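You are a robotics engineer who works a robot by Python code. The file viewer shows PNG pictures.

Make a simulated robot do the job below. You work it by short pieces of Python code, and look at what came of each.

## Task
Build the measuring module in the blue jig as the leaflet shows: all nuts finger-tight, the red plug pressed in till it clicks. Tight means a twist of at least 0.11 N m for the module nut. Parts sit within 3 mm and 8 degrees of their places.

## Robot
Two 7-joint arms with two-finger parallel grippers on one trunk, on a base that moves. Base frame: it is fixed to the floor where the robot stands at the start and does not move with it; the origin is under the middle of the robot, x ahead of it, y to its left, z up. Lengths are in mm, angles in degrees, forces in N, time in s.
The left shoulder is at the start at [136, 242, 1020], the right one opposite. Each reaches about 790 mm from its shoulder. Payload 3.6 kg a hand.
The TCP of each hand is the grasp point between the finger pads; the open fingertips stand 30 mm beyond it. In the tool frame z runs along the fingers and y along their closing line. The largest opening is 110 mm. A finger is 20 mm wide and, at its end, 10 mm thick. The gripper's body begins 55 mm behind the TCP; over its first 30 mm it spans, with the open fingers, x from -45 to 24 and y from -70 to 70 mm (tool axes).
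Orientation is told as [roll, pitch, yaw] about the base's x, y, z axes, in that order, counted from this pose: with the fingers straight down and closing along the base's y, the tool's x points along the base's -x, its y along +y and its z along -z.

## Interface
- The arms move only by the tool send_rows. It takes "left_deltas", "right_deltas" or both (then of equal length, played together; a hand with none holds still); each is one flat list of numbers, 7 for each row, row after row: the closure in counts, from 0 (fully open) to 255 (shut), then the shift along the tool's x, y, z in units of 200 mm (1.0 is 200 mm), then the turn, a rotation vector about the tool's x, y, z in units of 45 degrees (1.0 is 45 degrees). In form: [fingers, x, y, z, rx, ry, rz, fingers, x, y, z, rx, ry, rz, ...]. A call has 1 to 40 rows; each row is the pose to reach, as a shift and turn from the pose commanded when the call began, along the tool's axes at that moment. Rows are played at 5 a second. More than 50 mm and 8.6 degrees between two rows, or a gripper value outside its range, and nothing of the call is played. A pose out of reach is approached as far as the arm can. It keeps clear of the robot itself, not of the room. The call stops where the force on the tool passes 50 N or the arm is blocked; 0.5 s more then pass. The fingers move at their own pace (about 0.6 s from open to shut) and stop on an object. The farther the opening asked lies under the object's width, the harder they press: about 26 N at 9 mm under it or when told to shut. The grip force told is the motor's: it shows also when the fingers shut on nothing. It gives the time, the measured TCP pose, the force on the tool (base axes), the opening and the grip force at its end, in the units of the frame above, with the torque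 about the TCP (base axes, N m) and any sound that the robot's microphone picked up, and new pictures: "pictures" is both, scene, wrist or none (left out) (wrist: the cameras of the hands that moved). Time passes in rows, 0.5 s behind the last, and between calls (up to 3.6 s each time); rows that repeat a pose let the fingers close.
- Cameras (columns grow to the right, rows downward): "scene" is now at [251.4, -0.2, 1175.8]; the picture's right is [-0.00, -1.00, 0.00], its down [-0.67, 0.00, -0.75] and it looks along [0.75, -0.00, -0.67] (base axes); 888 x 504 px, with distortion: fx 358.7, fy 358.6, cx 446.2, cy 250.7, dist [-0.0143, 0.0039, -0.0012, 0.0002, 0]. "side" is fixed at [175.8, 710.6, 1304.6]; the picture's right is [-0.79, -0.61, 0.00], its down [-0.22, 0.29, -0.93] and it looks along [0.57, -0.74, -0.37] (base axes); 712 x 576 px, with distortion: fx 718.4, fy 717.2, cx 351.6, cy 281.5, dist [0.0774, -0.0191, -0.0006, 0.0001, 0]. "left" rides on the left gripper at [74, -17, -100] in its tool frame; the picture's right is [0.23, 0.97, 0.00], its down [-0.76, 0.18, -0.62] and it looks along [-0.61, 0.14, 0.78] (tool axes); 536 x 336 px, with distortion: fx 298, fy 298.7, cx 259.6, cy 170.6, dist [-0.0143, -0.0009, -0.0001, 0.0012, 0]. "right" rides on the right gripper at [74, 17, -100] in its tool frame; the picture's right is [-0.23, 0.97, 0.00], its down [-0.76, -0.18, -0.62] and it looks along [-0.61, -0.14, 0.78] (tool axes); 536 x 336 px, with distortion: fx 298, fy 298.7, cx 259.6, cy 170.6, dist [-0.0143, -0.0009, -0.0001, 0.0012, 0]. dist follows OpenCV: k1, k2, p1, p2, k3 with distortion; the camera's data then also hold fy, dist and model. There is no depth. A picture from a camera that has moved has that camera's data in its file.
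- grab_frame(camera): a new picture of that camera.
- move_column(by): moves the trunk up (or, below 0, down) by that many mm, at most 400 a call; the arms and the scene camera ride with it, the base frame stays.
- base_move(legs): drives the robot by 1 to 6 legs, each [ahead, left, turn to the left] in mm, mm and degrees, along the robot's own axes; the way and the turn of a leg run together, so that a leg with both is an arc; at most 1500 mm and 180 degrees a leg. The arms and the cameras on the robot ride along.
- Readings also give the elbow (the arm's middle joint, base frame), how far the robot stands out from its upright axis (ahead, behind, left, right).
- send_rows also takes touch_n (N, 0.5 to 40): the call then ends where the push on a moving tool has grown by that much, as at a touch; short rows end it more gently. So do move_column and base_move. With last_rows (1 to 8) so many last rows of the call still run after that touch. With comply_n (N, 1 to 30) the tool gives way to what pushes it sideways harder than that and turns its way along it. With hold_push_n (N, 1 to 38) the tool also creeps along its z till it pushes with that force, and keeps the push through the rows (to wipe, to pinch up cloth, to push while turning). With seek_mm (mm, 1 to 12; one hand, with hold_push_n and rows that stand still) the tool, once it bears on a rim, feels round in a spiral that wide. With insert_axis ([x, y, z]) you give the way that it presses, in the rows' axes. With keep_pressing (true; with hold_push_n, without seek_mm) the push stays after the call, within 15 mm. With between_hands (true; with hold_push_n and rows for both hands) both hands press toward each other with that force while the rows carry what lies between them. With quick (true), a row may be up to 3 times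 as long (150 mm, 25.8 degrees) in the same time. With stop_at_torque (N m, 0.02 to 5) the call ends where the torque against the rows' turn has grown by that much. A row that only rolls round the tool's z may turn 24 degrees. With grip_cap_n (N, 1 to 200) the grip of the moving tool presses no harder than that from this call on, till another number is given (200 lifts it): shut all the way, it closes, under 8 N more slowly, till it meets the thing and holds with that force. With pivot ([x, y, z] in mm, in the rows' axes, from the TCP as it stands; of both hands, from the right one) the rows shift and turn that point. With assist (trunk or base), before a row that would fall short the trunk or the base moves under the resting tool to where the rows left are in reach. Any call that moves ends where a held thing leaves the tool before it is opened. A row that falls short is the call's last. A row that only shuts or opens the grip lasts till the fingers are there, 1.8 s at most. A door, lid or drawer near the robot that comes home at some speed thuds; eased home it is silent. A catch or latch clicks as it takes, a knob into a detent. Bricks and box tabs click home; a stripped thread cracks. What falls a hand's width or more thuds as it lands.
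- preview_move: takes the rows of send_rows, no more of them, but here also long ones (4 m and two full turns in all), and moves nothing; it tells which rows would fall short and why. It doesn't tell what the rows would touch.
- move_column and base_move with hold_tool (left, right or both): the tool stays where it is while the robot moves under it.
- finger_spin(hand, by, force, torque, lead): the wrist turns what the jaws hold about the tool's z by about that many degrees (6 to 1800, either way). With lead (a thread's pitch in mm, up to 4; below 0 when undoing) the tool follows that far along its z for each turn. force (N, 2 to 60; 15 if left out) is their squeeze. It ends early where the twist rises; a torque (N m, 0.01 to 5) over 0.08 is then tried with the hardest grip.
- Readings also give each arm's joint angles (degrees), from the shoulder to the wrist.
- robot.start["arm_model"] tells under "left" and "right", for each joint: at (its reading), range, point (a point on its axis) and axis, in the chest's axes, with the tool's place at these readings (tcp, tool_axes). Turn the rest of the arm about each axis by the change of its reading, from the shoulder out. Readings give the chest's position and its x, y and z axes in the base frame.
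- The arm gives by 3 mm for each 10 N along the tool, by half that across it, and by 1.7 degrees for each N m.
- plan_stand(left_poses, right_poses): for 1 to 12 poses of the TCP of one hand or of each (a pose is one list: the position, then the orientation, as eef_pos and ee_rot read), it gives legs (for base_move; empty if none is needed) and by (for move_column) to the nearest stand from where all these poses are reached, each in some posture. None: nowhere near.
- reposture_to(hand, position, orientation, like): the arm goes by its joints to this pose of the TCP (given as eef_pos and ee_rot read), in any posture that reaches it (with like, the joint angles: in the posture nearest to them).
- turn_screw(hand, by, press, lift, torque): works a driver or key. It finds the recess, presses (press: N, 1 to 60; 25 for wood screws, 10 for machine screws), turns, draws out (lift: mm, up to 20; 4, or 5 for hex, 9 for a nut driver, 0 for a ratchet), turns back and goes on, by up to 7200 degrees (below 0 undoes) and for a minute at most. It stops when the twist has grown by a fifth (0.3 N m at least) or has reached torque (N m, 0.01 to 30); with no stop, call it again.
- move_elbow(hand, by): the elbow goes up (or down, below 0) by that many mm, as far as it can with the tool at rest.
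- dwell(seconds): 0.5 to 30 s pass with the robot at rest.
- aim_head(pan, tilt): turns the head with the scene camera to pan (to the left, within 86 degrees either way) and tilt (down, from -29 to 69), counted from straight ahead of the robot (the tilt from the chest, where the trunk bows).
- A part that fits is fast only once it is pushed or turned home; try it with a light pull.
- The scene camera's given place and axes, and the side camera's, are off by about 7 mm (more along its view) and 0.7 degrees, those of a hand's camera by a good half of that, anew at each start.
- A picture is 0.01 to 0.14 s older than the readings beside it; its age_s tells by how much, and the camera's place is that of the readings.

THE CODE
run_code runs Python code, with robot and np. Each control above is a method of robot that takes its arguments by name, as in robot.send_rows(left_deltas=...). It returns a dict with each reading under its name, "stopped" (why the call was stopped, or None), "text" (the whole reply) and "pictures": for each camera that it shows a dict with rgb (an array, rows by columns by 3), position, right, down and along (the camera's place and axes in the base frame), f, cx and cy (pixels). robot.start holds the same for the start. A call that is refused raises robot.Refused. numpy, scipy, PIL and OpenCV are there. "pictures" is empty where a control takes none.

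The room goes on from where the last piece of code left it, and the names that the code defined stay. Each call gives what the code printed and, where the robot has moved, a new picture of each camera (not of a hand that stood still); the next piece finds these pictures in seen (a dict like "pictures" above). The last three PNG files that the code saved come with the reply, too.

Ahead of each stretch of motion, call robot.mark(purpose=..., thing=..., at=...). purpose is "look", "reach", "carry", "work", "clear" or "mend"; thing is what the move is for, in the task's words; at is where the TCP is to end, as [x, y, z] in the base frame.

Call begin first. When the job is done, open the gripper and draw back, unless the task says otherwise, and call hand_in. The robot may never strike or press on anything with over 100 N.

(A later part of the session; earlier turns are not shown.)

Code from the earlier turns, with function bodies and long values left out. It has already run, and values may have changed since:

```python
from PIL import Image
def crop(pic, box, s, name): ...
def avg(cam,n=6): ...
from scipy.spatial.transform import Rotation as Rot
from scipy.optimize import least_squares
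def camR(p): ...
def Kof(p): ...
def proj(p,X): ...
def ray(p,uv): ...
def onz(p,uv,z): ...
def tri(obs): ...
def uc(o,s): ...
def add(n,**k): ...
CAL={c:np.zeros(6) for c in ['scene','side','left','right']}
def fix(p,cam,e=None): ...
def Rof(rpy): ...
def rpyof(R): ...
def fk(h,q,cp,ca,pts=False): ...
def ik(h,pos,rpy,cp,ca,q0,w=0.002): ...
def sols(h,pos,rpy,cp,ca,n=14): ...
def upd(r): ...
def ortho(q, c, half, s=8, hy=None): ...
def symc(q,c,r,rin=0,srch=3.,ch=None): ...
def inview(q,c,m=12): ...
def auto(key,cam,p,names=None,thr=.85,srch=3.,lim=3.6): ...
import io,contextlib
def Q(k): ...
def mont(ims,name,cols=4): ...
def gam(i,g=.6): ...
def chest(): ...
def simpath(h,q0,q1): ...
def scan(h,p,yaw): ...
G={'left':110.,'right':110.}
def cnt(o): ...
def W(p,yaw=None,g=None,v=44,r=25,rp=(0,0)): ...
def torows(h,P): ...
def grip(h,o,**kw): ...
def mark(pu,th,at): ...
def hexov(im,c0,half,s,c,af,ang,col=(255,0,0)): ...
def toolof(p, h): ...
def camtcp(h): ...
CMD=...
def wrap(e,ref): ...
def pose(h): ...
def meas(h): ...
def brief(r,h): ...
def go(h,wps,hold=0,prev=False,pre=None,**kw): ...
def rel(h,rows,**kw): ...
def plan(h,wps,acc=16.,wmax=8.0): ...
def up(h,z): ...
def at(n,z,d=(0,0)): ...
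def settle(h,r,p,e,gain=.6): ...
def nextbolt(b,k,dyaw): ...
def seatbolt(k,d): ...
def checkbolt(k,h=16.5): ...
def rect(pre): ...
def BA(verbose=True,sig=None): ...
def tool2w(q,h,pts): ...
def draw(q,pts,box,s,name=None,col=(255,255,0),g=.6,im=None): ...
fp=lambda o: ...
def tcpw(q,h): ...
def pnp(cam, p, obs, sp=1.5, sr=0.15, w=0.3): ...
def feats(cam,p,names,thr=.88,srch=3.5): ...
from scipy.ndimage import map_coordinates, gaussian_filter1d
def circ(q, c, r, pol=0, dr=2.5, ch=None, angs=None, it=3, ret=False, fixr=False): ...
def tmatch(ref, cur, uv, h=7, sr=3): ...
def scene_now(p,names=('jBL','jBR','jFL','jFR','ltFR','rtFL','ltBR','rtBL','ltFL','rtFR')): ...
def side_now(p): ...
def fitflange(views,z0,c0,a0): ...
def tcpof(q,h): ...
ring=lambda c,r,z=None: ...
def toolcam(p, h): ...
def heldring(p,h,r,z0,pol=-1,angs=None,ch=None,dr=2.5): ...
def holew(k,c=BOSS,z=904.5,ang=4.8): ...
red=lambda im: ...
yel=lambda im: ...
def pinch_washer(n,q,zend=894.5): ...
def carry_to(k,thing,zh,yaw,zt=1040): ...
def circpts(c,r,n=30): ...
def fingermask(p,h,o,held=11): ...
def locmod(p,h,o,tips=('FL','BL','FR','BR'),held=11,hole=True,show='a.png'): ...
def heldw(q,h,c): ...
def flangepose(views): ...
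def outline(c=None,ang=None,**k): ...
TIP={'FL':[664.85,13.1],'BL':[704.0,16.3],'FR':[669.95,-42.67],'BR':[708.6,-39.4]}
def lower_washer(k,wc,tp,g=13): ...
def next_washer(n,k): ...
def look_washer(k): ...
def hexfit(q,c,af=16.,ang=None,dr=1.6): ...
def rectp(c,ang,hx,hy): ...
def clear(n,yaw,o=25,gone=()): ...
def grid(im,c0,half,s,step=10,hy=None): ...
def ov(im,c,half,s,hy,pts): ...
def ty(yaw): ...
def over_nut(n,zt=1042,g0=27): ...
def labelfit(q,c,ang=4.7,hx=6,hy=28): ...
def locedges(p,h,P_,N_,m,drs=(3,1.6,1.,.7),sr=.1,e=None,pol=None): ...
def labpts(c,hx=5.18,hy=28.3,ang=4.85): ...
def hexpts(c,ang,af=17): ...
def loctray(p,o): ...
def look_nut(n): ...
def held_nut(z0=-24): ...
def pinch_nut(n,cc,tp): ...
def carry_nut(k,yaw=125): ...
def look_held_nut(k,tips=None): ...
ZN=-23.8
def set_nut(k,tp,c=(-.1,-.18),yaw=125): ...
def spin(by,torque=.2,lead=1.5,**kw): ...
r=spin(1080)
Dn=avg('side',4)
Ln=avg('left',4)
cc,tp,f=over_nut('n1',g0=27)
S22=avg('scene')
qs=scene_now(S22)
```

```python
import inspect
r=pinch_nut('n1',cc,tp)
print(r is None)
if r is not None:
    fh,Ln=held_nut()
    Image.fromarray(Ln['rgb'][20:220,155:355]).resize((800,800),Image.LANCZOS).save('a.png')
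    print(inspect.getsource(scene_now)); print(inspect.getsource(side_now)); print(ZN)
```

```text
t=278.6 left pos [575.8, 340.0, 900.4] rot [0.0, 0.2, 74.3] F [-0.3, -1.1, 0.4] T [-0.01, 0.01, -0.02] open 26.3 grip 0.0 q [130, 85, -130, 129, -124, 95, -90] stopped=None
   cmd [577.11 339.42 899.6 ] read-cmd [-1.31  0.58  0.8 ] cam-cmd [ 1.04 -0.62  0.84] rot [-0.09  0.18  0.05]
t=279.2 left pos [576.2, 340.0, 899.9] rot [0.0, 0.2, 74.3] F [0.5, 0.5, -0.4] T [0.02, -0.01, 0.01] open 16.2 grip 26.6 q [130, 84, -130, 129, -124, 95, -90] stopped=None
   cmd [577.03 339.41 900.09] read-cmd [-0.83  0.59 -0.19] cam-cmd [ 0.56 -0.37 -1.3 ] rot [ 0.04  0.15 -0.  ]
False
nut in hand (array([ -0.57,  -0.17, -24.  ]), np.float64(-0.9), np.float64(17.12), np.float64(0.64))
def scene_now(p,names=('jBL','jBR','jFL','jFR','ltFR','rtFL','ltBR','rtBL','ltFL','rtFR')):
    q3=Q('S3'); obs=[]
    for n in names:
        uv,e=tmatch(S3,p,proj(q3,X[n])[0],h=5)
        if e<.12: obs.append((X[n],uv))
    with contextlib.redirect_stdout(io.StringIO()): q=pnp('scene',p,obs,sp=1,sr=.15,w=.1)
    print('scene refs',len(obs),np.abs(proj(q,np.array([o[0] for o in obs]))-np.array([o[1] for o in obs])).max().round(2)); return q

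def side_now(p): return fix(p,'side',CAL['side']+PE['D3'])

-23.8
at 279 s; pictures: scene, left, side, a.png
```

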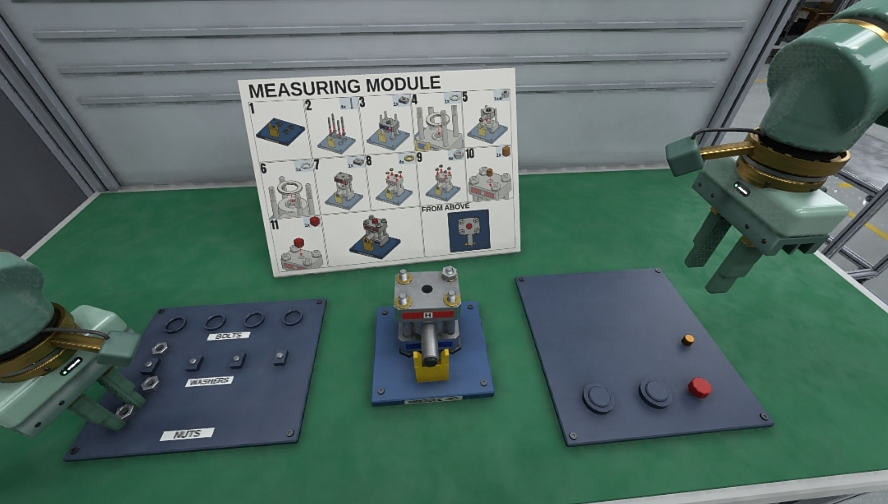

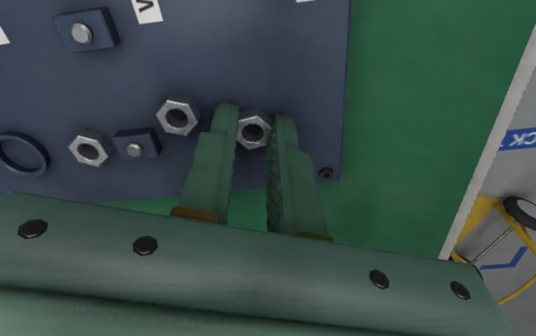

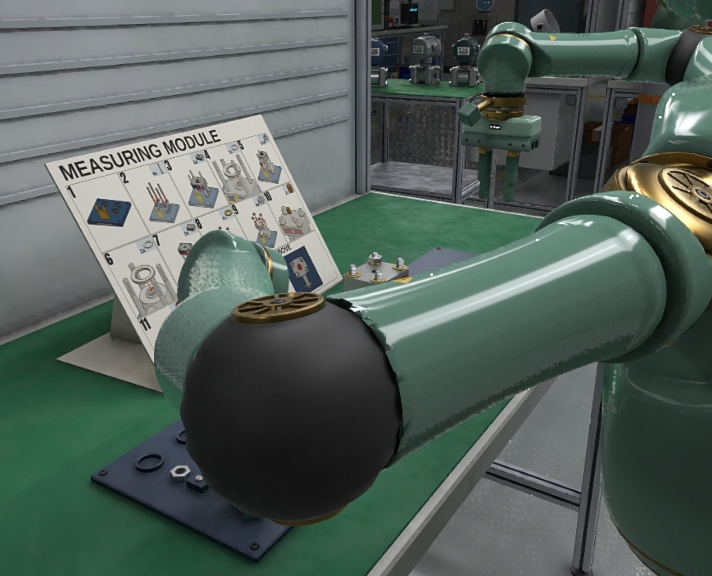

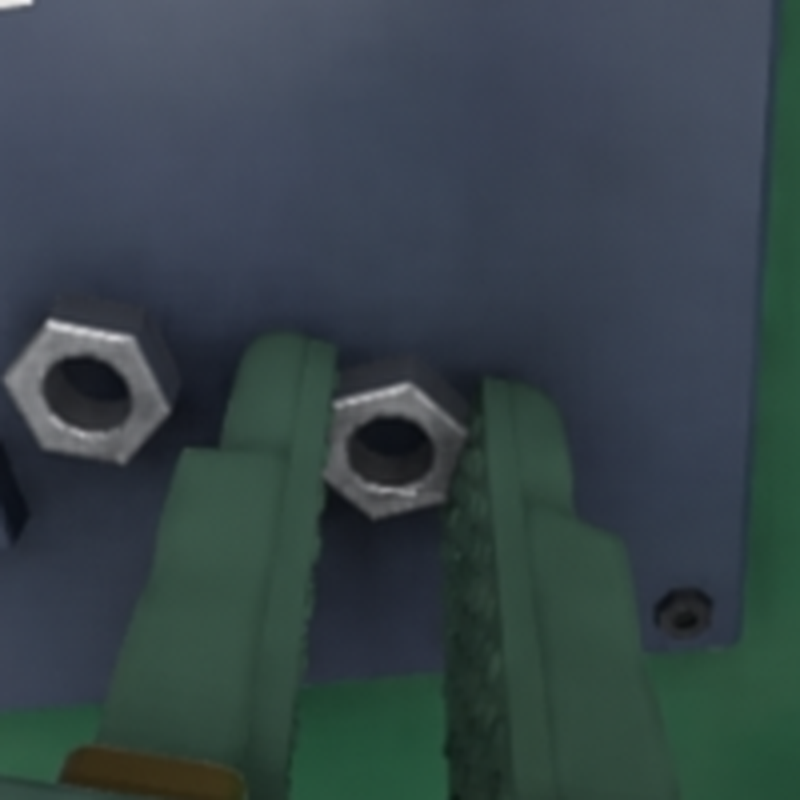

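```python
c_n1=fh[0][:2].copy()
Sn=avg('scene',6); qs=scene_now(Sn)
pts=np.concatenate([circpts(np.r_[TIP[k],980.9],3.45,24)[0] for k in TIP]+[outline()[0][::2]])
u=proj(qs,pts); c=u.mean(0); box=(int(c[0]-50),int(c[1]-40),int(c[0]+50),int(c[1]+40))
im=draw(qs,pts,box,10,'a.png',g=.8)
for k in TIP:
    print(k,TIP[k],circ(qs,np.r_[TIP[k],980.9],3.45,-1,dr=1.5))
crop(Sn,box,10,'b.png')
```

```text
scene refs 8 0.12
FL [664.85, 13.1] (array([665.61,  13.1 , 980.9 ]), np.float64(3.33195232892407), np.float64(0.8166666666666667))
BL [704.0, 16.3] (array([704.84,  16.35, 980.9 ]), np.float64(3.387339439722226), np.float64(0.7166666666666667))
FR [669.95, -42.67] (array([669.91, -42.68, 980.9 ]), np.float64(3.145891681192003), np.float64(0.8166666666666667))
BR [708.6, -39.4] (array([709.95, -39.73, 980.9 ]), np.float64(3.7961748058408453), np.float64(0.45))
at 279 s; pictures: a.png, b.png
```

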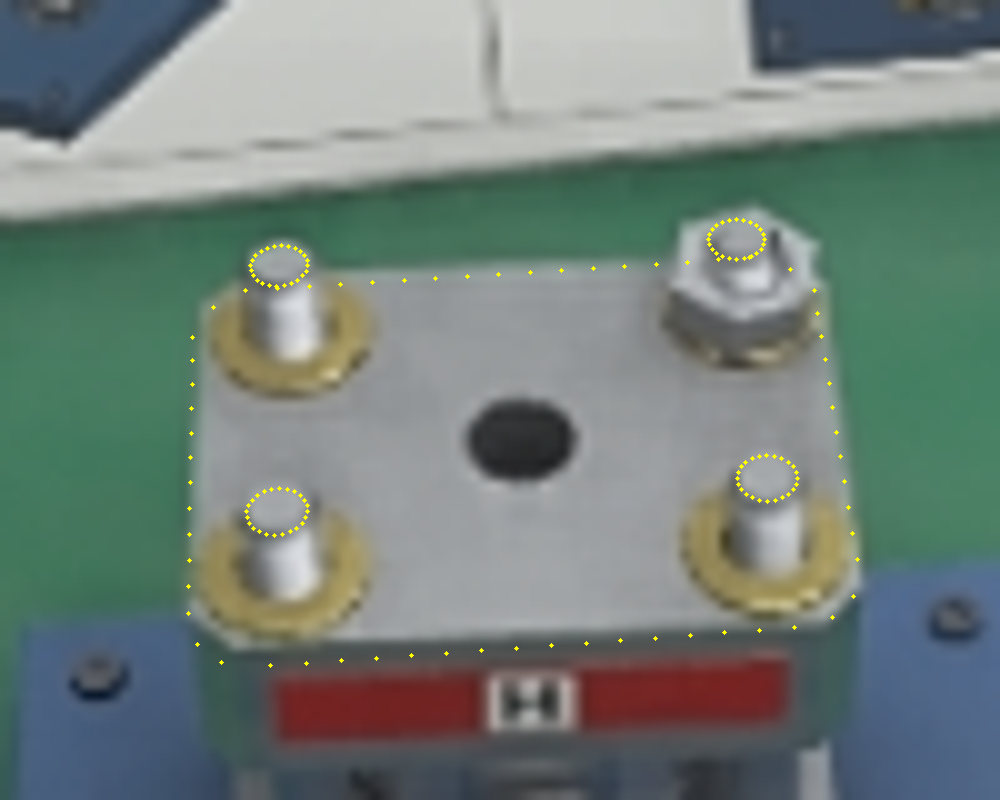

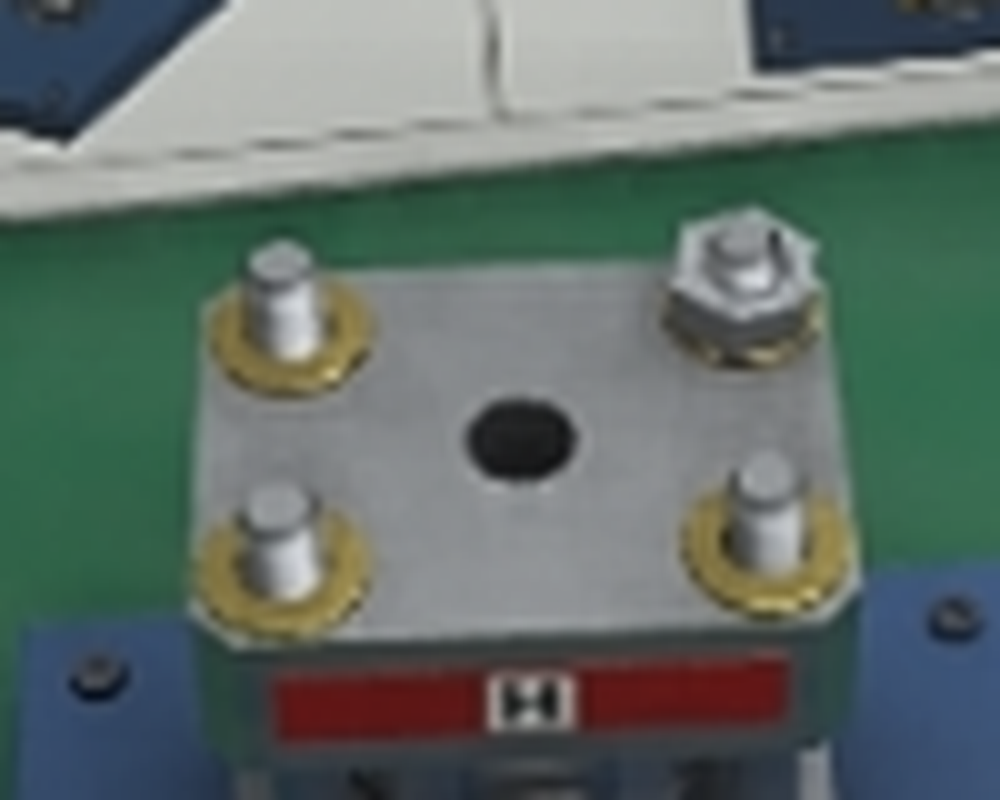

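```python
FP=flangepose([(qs,None)]); print(FP)
TIP['FL']=[665.3,13.1]; TIP['BL']=[704.4,16.3]
def locmod2(p,h,o,tips,FP,held=10,show='a.png',wf=1.):
    P0,N0=outline(np.zeros(3),0); P1,N1=circpts(np.zeros(3),6.82,50); Rf=Rot.from_euler('xyz',FP[3:],degrees=True).as_matrix()
    parts=[(np.r_[P0,P1]@Rf.T+FP[:3],np.r_[N0,N1]@Rf.T)]+[circpts(np.r_[TIP[k],980.9],3.45,20) for k in tips]
    P_=np.concatenate([a for a,b in parts]); N_=np.concatenate([b for a,b in parts])
    im=p['rgb'].astype(float); m=fingermask(p,h,o,held); e=np.zeros(6)
    q=fix(p,h); c,rr,i=circ(q,FP[:3],6.82,1,dr=3)
    if i>.6:
        with contextlib.redirect_stdout(io.StringIO()): q2=pnp(h,p,[(FP[:3],proj(q,c)[0])],sr=.05)
        e[:3]=camR(p)@(q2['position']-q['position'])
    for dr in(1.6,1.,.7,.6):
        q=fix(p,h,CAL[h]+e); rs=np.arange(-dr,dr,.04); G_=P_[:,None]+rs[None,:,None]*N_[:,None]; uv=proj(q,G_.reshape(-1,3))
        g=np.sqrt(sum(gaussian_filter1d(map_coordinates(im[...,j],[uv[:,1],uv[:,0]],order=3,mode='nearest').reshape(len(P_),-1),4,axis=1,order=1,mode='nearest')**2 for j in range(3)))
        k=g.argmax(1); u0=proj(q,P_); ins=(u0[:,0]>2)&(u0[:,0]<533)&(u0[:,1]>2)&(u0[:,1]<333)
        ok=ins&(k>1)&(k<len(rs)-2)&(g.max(1)>.6); ok[ins]&=m[u0[ins,1].astype(int),u0[ins,0].astype(int)]==0
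        ue=proj(q,P_+rs[k][:,None]*N_); T_=np.c_[-N_[:,1],N_[:,0],0*N_[:,2]]; t=proj(q,P_+.1*T_)-u0; t/=np.linalg.norm(t,axis=1,keepdims=True); n=np.c_[-t[:,1],t[:,0]]
        f=lambda e: np.r_[((proj(fix(p,h,CAL[h]+e),P_[ok])-ue[ok])*n[ok]).sum(1)/.35,e[:3]/1.5,e[3:]/.1]
        s=least_squares(f,e,loss='cauchy'); e=s.x
    q=fix(p,h,CAL[h]+e); print('locmod',e,'n',ok.sum(),'med',np.median(np.abs(s.fun[:-6])*.35).round(2))
    if show:
        u=proj(q,P_); c=u.mean(0); box=(int(c[0]-125),max(0,int(c[1]-100)),int(c[0]+125),max(0,int(c[1]-100))+200)
        im_=draw(q,P_[ok],box,5,g=.8); draw(q,P_[~ok],box,5,show,col=(255,0,0),im=im_)
    return q
def carry_nut(k,c,tips,yaw=125):
    y0=pose('left')[1][2]
    mark('carry','nut',np.r_[TIP[k],1007])
    go('left',[W(up('left',925),y0,r=8,v=20),W(up('left',1035),y0+(yaw-y0)*.3,r=55,v=40),W(np.r_[TIP[k],1042],yaw,r=18),W(np.r_[TIP[k],1018],yaw,v=14)])
    return look_held_nut(k,c,tips)
def look_held_nut(k,c,tips):
    global Ln
    Ln=avg('left',5)
    q=locmod2(Ln,'left',16.2,tips,FP); wc,tp=heldw(q,'left',np.r_[c,-23.8]); print(tp,wc,np.array(TIP[k])-wc[:2])
    return wc,tp,q
wc,tp,q=carry_nut('FL',c_n1,['BL','FR','BR'])
```

```text
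[686.9  -13.39 968.3    0.93   0.64   3.97]
t=282.9 left pos [665.2, 10.9, 1016.3] rot [0.0, -0.2, 125.0] F [-0.1, -0.1, 0.0] T [0.02, 0.01, -0.01] open 16.3 grip 25.4 q [118, 21, -98, 102, -107, 103, -8] stopped=None
   cmd [ 665.3   13.1 1018. ] read-cmd [-0.1 -2.2 -1.7] cam-cmd [ 1.32 -0.67 -2.37] rot [-0.11 -0.22 -0.06]
locmod [ 0.57  0.74 -1.51  0.    0.05  0.14] n 150 med 0.21
(array([ 666.31,   11.58, 1017.26]), array([ -0.1 ,  -0.2 , 124.81])) [666.76  11.3  993.46] [-1.46  1.8 ]
at 283 s; pictures: scene, left, side, a.png
```

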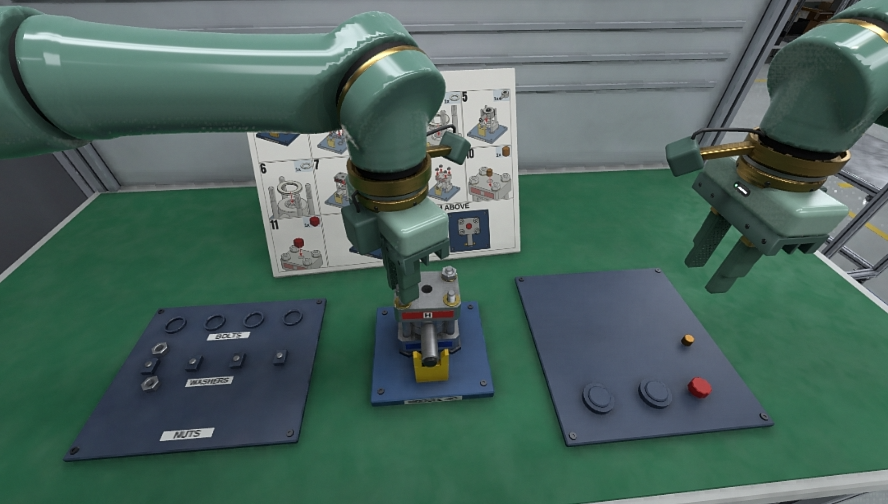

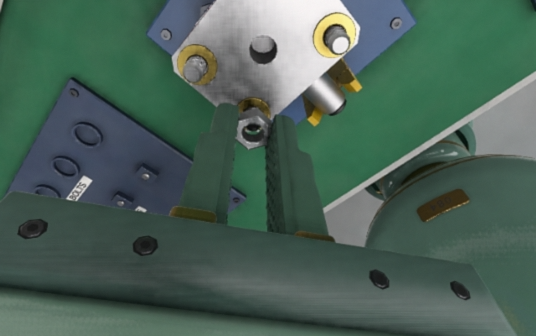

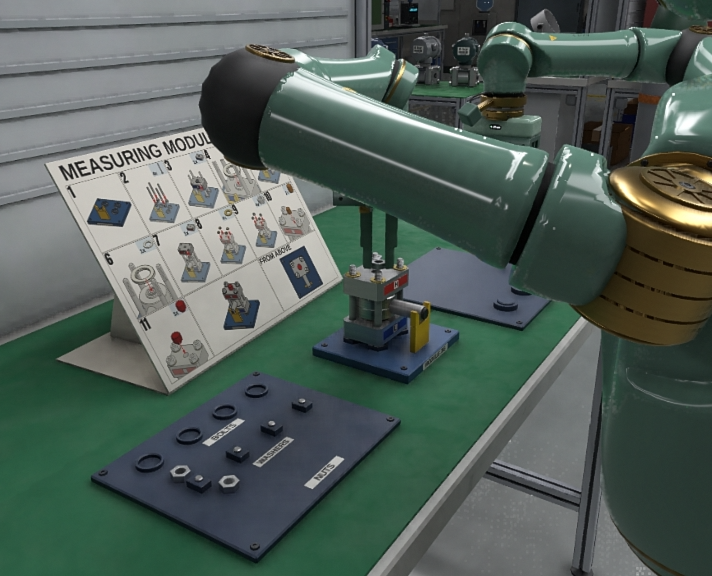

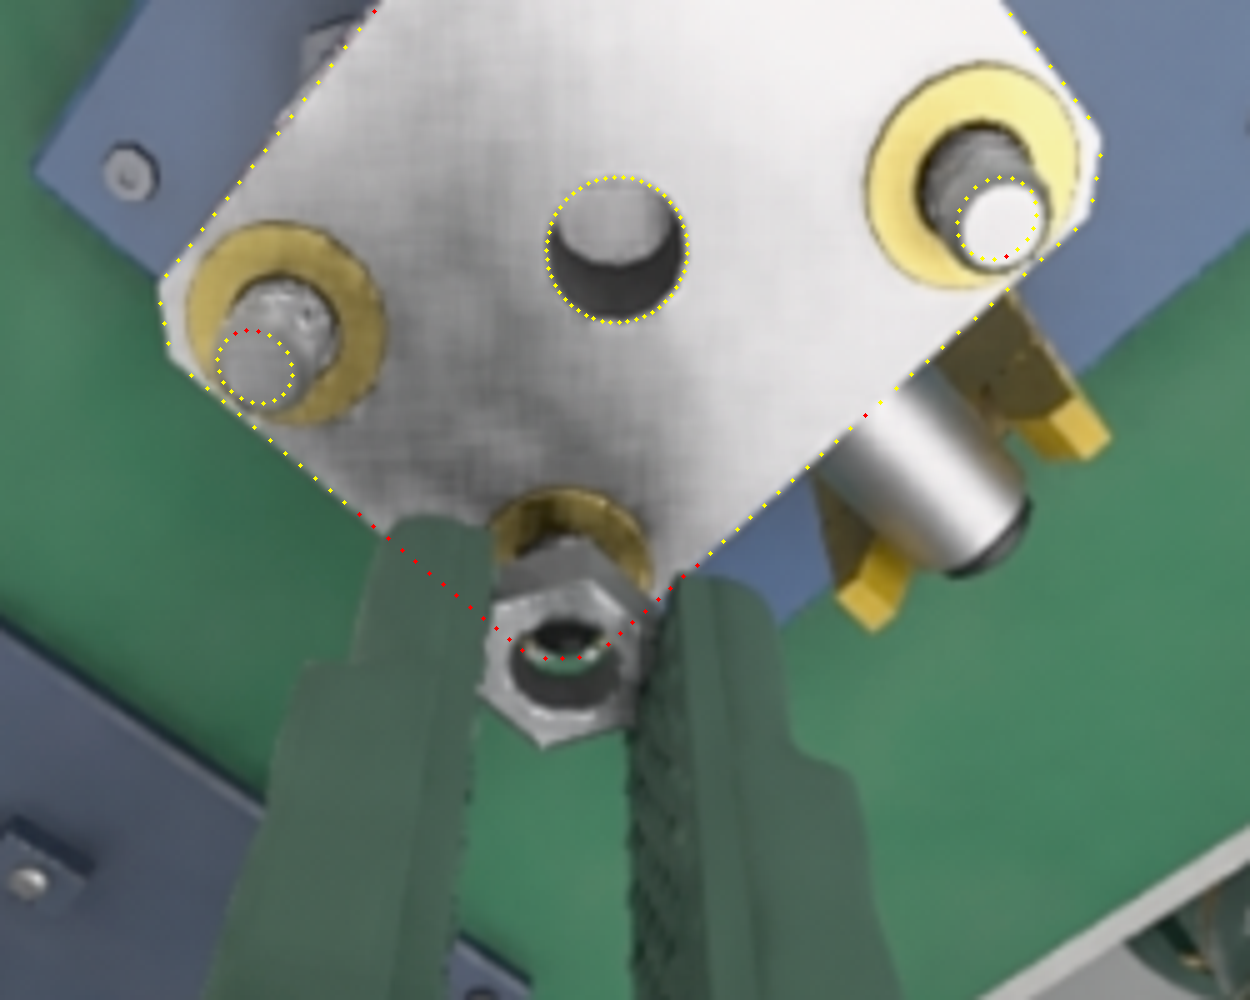

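```python
def set_nut(k,tp,c,yaw=125):
    CMD['left']=[tp[0].copy(),wrap(tp[1],[0,0,yaw])]
    Rz=Rot.from_euler('z',yaw,degrees=True).as_matrix()[:2,:2]; p=np.array(TIP[k])-Rz@np.array(c[:2]); print('corr',p-tp[0][:2]); assert np.hypot(*(p-tp[0][:2]))<4.5
    return go('left',[W(np.r_[p,1015],yaw,v=2.5,r=.5),W(np.r_[p,1005],yaw,v=1.3)],touch_n=4)
r=set_nut('FL',tp,c_n1)
print(r['text'][:600])
wc,tp,q=look_held_nut('FL',c_n1,['BL','FR','BR'])
Dn=avg('side',4); u=proj(side_now(Dn),np.r_[TIP['FL'],980])[0]; crop(Dn,(int(u[0]-45),int(u[1]-40),int(u[0]+45),int(u[1]+40)),10,'b.png')
```

```text
corr [-1.48  1.89]
t=285.5 left pos [663.7, 14.3, 1006.1] rot [-0.1, -0.1, 125.0] F [1.1, -0.6, 1.0] T [-0.01, -0.07, -0.01] open 16.3 grip 25.6 q [117, 21, -98, 104, -108, 102, -6] stopped=stopped in row 9 (left hand): the force on the tool changed by as much as was asked; the commanded pose now lies on the row's line, as far along as the tool got
   cmd [ 664.83   13.47 1005.  ] read-cmd [-1.13  0.83  1.1 ] cam-cmd [0.28 0.91 1.77] rot [-0.06 -0.08 -0.01]
t: 285.5
left_eef_pos: [663.7, 14.3, 1006.1]
left_ee_rot: [-0.1, -0.1, 125.0]
left_wrist_force: [1.1, -0.6, 1.0]
left_torque: [-0.01, -0.07, -0.01]
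left_opening: 16.3
left_grasp_force: 25.6
left_joint angles: [117.3, 21.3, -98.0, 103.5, -107.7, 102.2, -6.3]
left_elbow: [587.7, 290.9, 1215.6]
right_eef_pos: [677.2, -330.1, 1027.6]
right_ee_rot: [-0.1, 0.0, -85.5]
right_wrist_force: [0.1, 0.0, 0.4]
right_torque: [-0.01, 0.0, 0.02]
right_opening: 30.1
right_grasp_force: 0.1
right_joint angles: [125.5, 59.2, -105.3, 110.2, -112.7, 111.4, -81.4]
right_elbow: [468.1, -532.0, 1203.4]
left joints allo
locmod [ 0.19  0.4   0.07 -0.01 -0.02  0.36] n 145 med 0.17
(array([ 664.71,   14.41, 1006.97]), array([  0.19,  -0.02, 124.7 ])) [665.1   14.01 983.17] [ 0.2  -0.91]
at 287 s; pictures: scene, left, side, a.png, b.png
```

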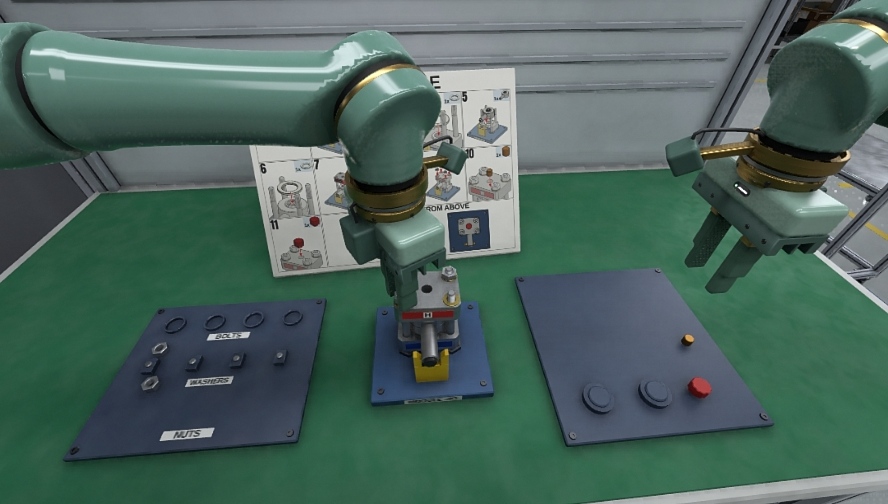

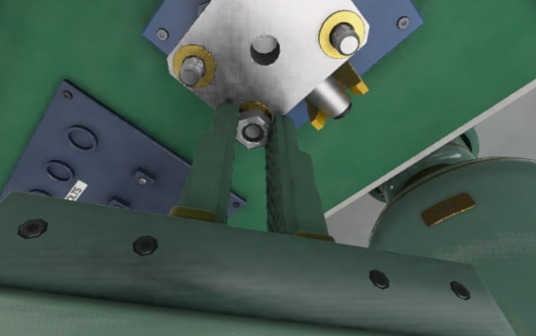

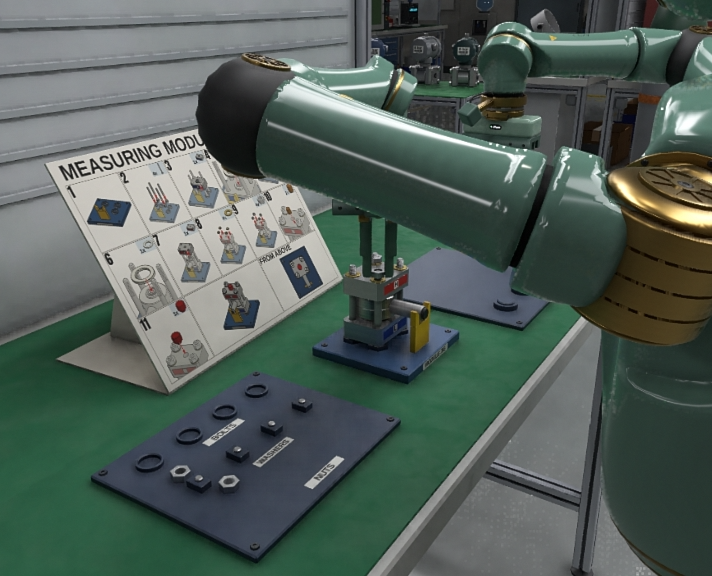

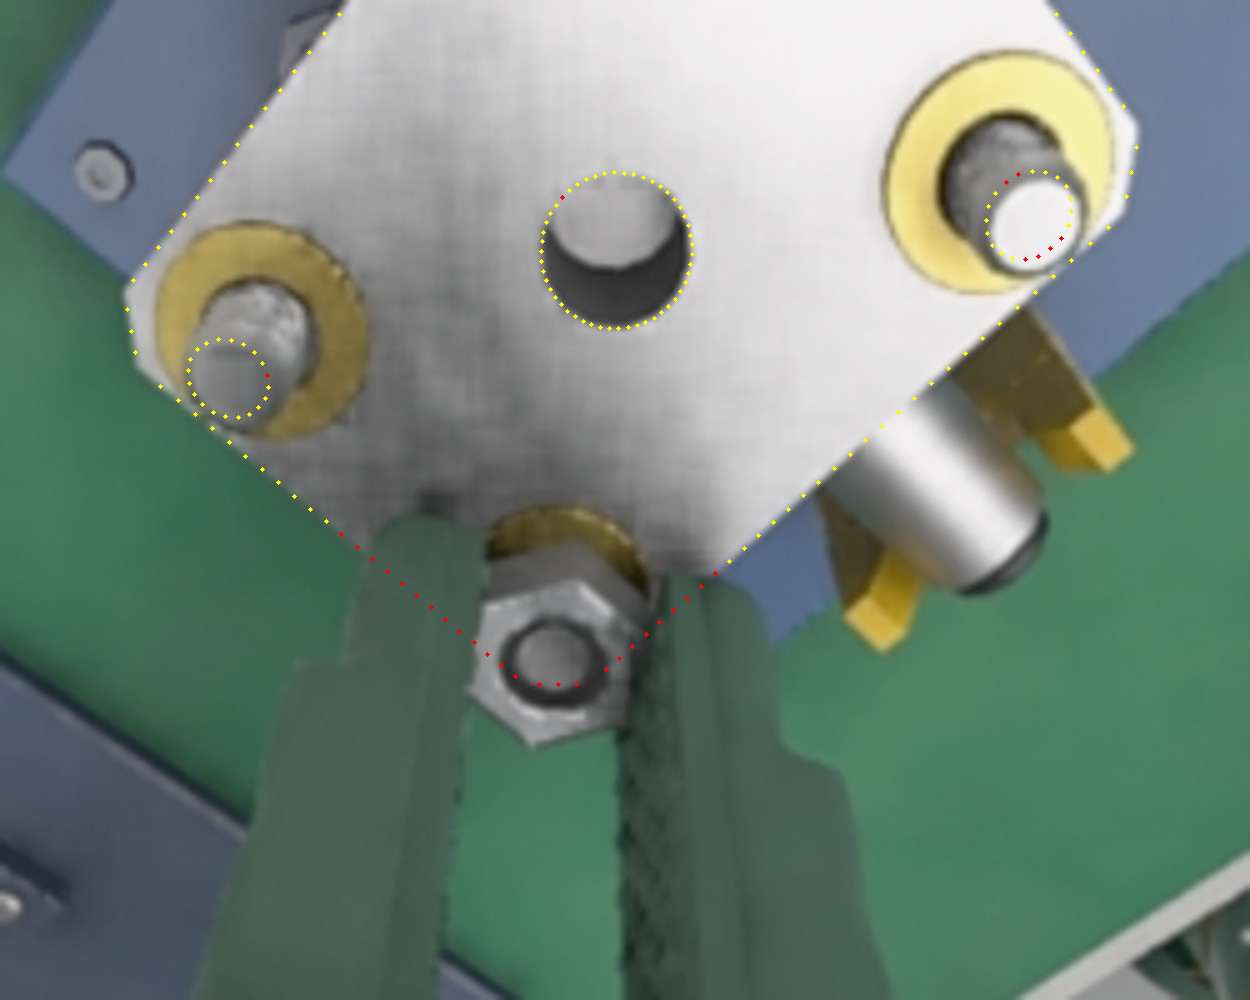

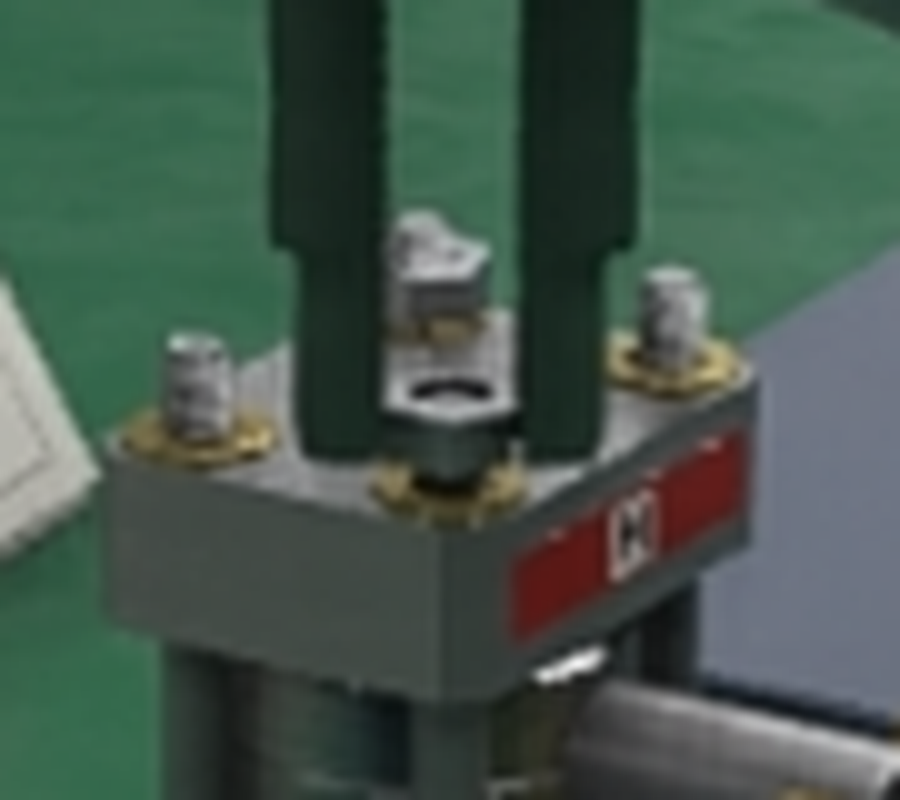

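```python
mark('work','nut',np.r_[TIP['FL'],1001])
r=spin(1800,torque=.16)
print(r['text'][-900:])
Dn=avg('side',4); u=proj(side_now(Dn),np.r_[TIP['FL'],980])[0]; crop(Dn,(int(u[0]-45),int(u[1]-40),int(u[0]+45),int(u[1]+40)),10,'b.png')
Ln=avg('left',3); Image.fromarray(Ln['rgb'][0:200,135:385]).resize((1000,800),Image.LANCZOS).save('a.png')
```

```text
t=350.7 left pos [662.4, 13.5, 1002.3] rot [-0.1, 0.4, -15.4] F [0.7, -0.2, 0.4] T [0.03, 0.0, -0.02] open 26.4 grip 0.0 q [124, 20, -107, 104, -97, 92, -145] stopped=None fingers rolled: 1220.0 strokes: 8
None
   now [ 663.62   13.48 1001.69] [ -0.15   0.38 -15.44]
-15.4]
left_wrist_force: [0.7, -0.2, 0.4]
left_mean force: [-0.33, -0.13, -0.31]
left_torque: [0.03, 0.0, -0.02]
left_opening: 26.4
left_grasp_force: 0.0
left_joint angles: [124.3, 19.8, -107.1, 103.5, -97.4, 92.0, -144.7]
left_elbow: [579.3, 286.6, 1248.6]
right_eef_pos: [677.3, -330.0, 1027.6]
right_ee_rot: [-0.1, 0.0, -85.5]
right_wrist_force: [-0.4, 0.9, -0.4]
right_mean force: [0.01, -0.15, 0.1]
right_torque: [0.0, 0.0, 0.01]
right_opening: 30.1
right_grasp_force: 0.0
right_joint angles: [125.5, 59.2, -105.3, 110.2, -112.7, 111.4, -81.4]
right_elbow: [468.1, -532.0, 1203.4]
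trunk travel left (down, up): [-253.0, 510.0]
robot x, y, heading: [207.7, -38.5, -0.1]
stands out: [527.0, 318.0, 383.0, 567.0]
chest position: [278.0, -35.2, 1139.2]
chest axes: [[0.9811, 0.0, -0.1935], [0.0, 1.0, 0.0001], [0.1935, -0.0001, 0.9811]]
head pan, tilt: [-0.1, 41.7]
fingers rolled: 1220.0
strokes: 8
at 351 s; pictures: scene, left, side, b.png, a.png
```

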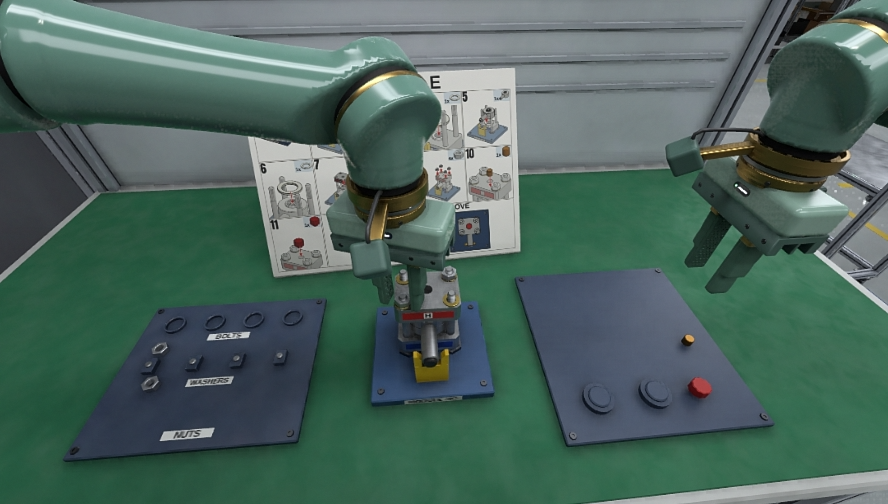

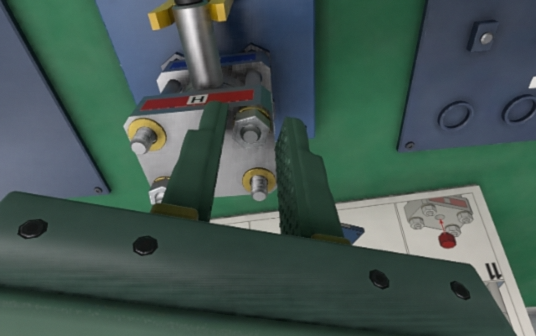

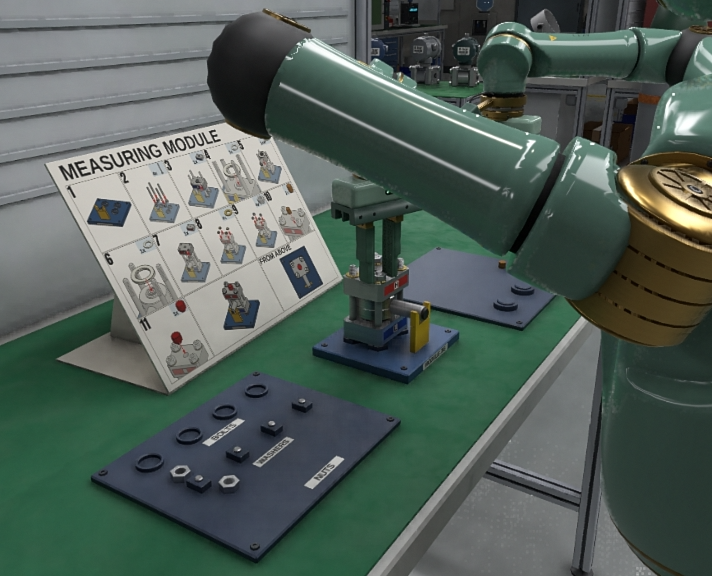

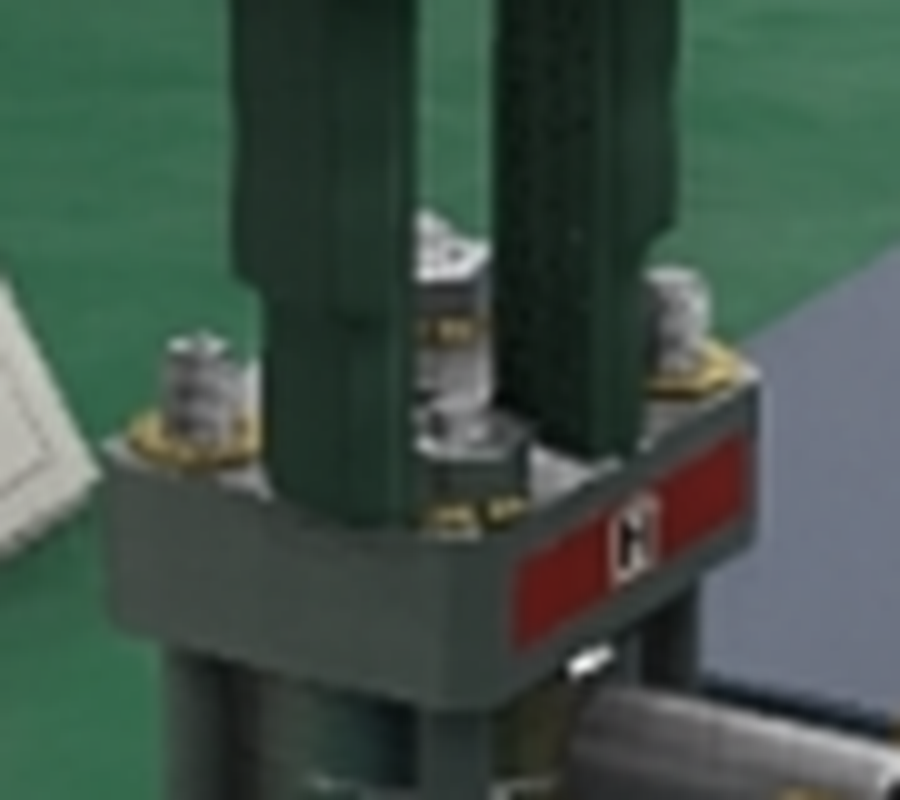

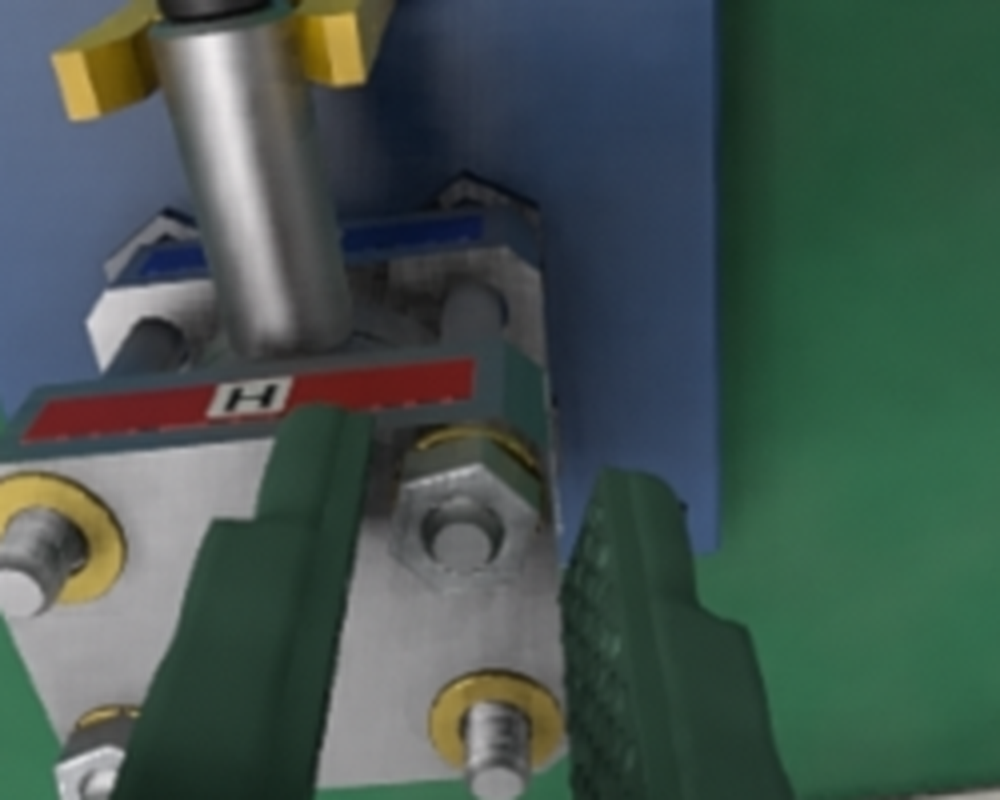

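```python
r=spin(720,torque=.16)
print(r['text'][:300]); print(r['text'][-200:])
Dn=avg('side',4); u=proj(side_now(Dn),np.r_[TIP['FL'],980])[0]; crop(Dn,(int(u[0]-45),int(u[1]-40),int(u[0]+45),int(u[1]+40)),10,'b.png')
Ln=avg('left',3); Image.fromarray(Ln['rgb'][0:200,135:385]).resize((1000,800),Image.LANCZOS).save('a.png')
```

```text
t=377.9 left pos [663.9, 13.8, 1001.0] rot [0.2, 0.0, 149.0] F [-0.8, -0.2, -0.3] T [0.02, 0.0, -0.02] open 26.4 grip 0.1 q [118, 21, -100, 104, -106, 100, 19] stopped=the twist at the wrist rose to the torque asked for fingers rolled: 184.0 strokes: 4
the twist at the wrist rose to the torque asked for
   now [ 664.23   14.04 1000.61] [  0.07   0.02 148.96]
t: 377.9
left_eef_pos: [663.9, 13.8, 1001.0]
left_ee_rot: [0.2, 0.0, 149.0]
left_wrist_force: [-0.8, -0.2, -0.3]
left_mean force: [0.08, -0.14, 0.2]
left_torque: [0.02, 0.0, -0.02]
left_opening: 26.4
left_grasp_force: 0.1
left_joint angles: [117.8, 21.0, -99.6, 103.5, -106.3, 99.9, 18.6]
left_elbow:
axes: [[0.9811, 0.0, -0.1935], [0.0, 1.0, 0.0001], [0.1935, -0.0001, 0.9811]]
head pan, tilt: [-0.1, 41.7]
fingers rolled: 184.0
strokes: 4
stopped: the twist at the wrist rose to the torque asked for
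at 378 s; pictures: scene, left, side, b.png, a.png
```

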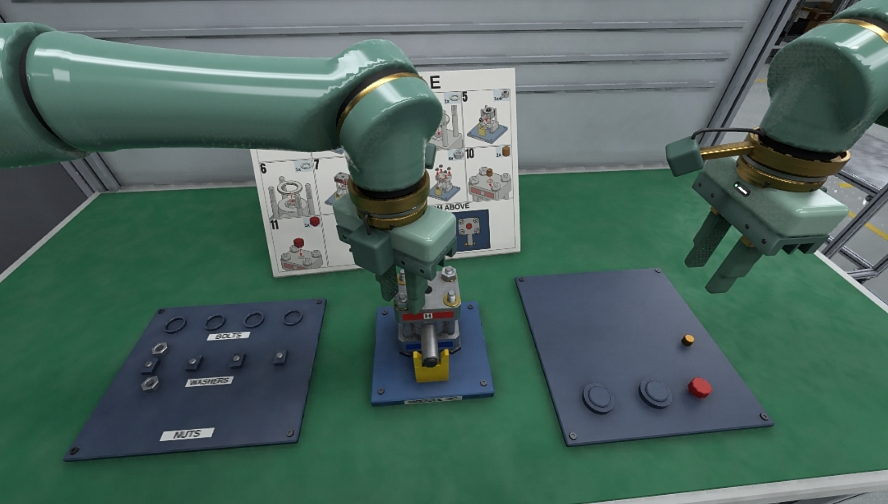

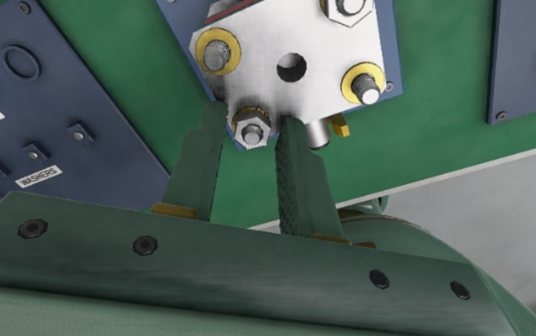

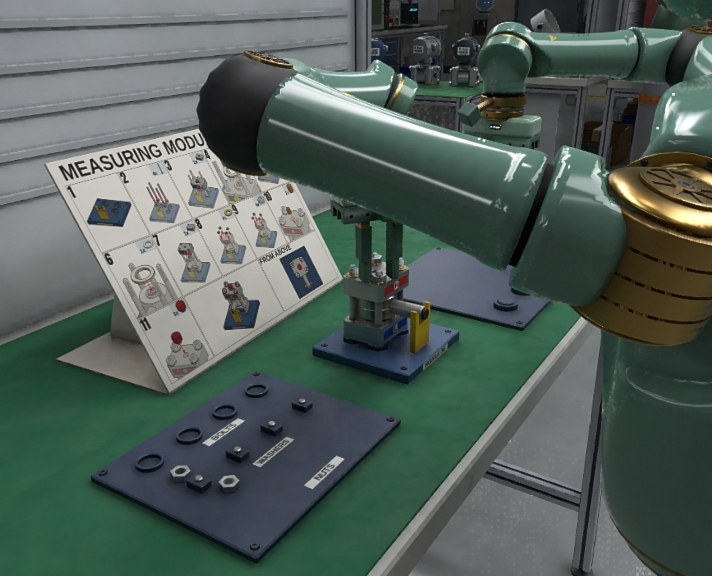

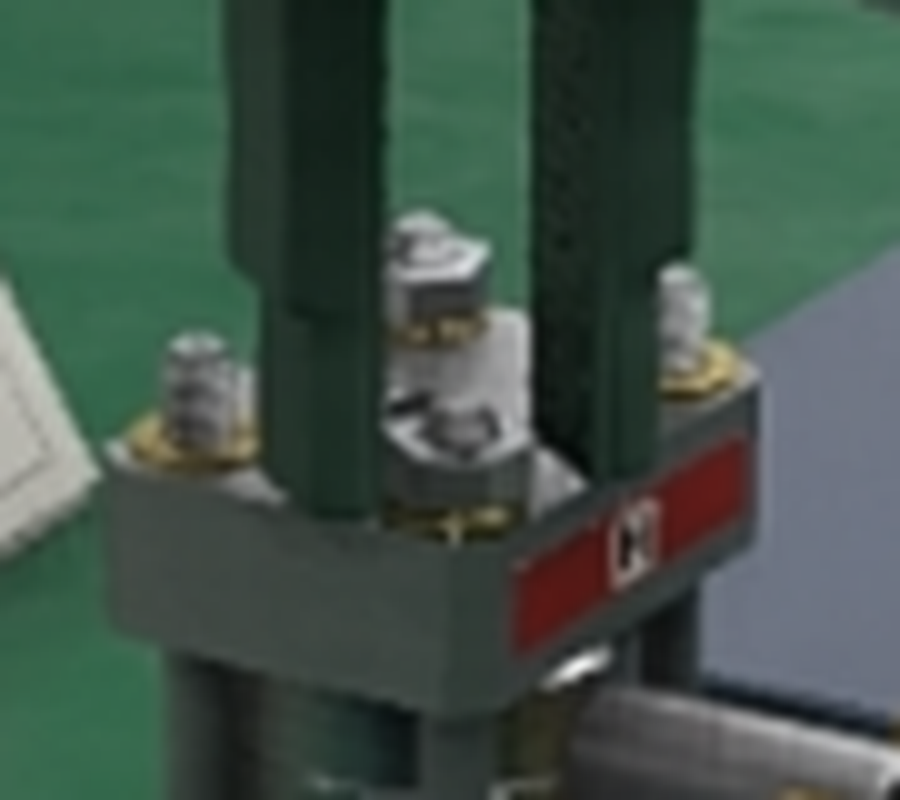

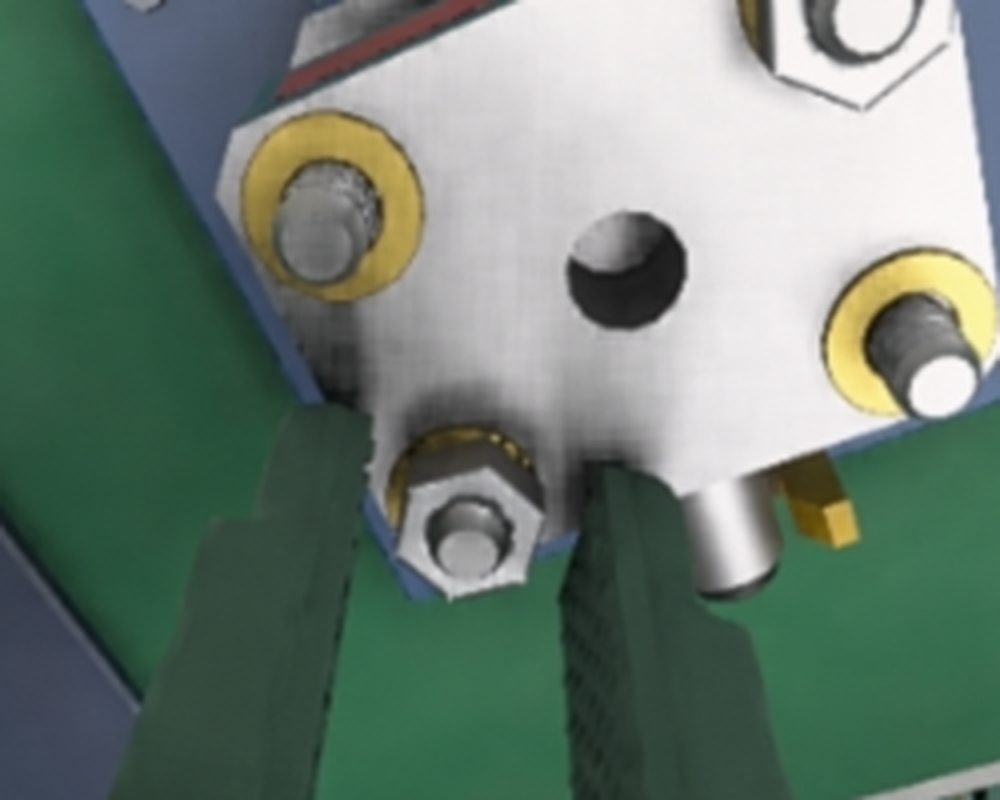

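```python
L_FL=Ln
mark('clear','nut',up('left',1042))
cc,tp,f=over_nut('n2')
Sn=avg('scene',6); qs=scene_now(Sn); FP=flangepose([(qs,None)]); print('FP',FP)
for k in TIP: print(k,TIP[k],circ(qs,np.r_[TIP[k],980.9],3.45,-1,dr=1.5))
pts=np.concatenate([circpts(np.r_[TIP[k],980.9],3.45,24)[0] for k in TIP]+[outline()[0][::2]])
u=proj(qs,pts); c=u.mean(0); box=(int(c[0]-50),int(c[1]-40),int(c[0]+50),int(c[1]+40)); im=draw(qs,pts,box,10,'b.png',g=.8)
```

```text
t=382.1 left pos [613.6, 329.0, 914.8] rot [0.2, 0.1, 46.0] F [0.6, -0.8, 0.0] T [0.01, -0.02, 0.01] open 25.1 grip 0.0 q [126, 77, -124, 123, -119, 95, -118] stopped=None
   cmd [613.  330.1 916. ] read-cmd [ 0.6 -1.1 -1.2] cam-cmd [ 1.43 -1.29 -1.24] rot [0.12 0.11 0.29]
locedges [ 0.64  0.58 -0.2   0.04 -0.04 -0.04] n 77 med 0.13
(array([613.05, 330.16, 875.55]), np.float64(-14.3), np.float64(17.08), np.float64(0.93)) (array([613.98, 329.42, 915.23]), array([-0.03,  0.15, 45.98]))
scene refs 8 0.13
FP [686.1  -13.13 967.96  -0.09  -0.11   4.35]
FL [665.3, 13.1] (array([665.9 ,  13.19, 980.9 ]), np.float64(3.8977410245197524), np.float64(0.5))
BL [704.4, 16.3] (array([704.72,  16.02, 980.9 ]), np.float64(3.3749726992377567), np.float64(0.7666666666666667))
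FR [669.95, -42.67] (array([669.84, -42.76, 980.9 ]), np.float64(3.123200006058815), np.float64(0.8))
BR [708.6, -39.4] (array([710.14, -39.74, 980.9 ]), np.float64(4.037062927446059), np.float64(0.5333333333333333))
at 382 s; pictures: scene, left, side, a.png, b.png
```

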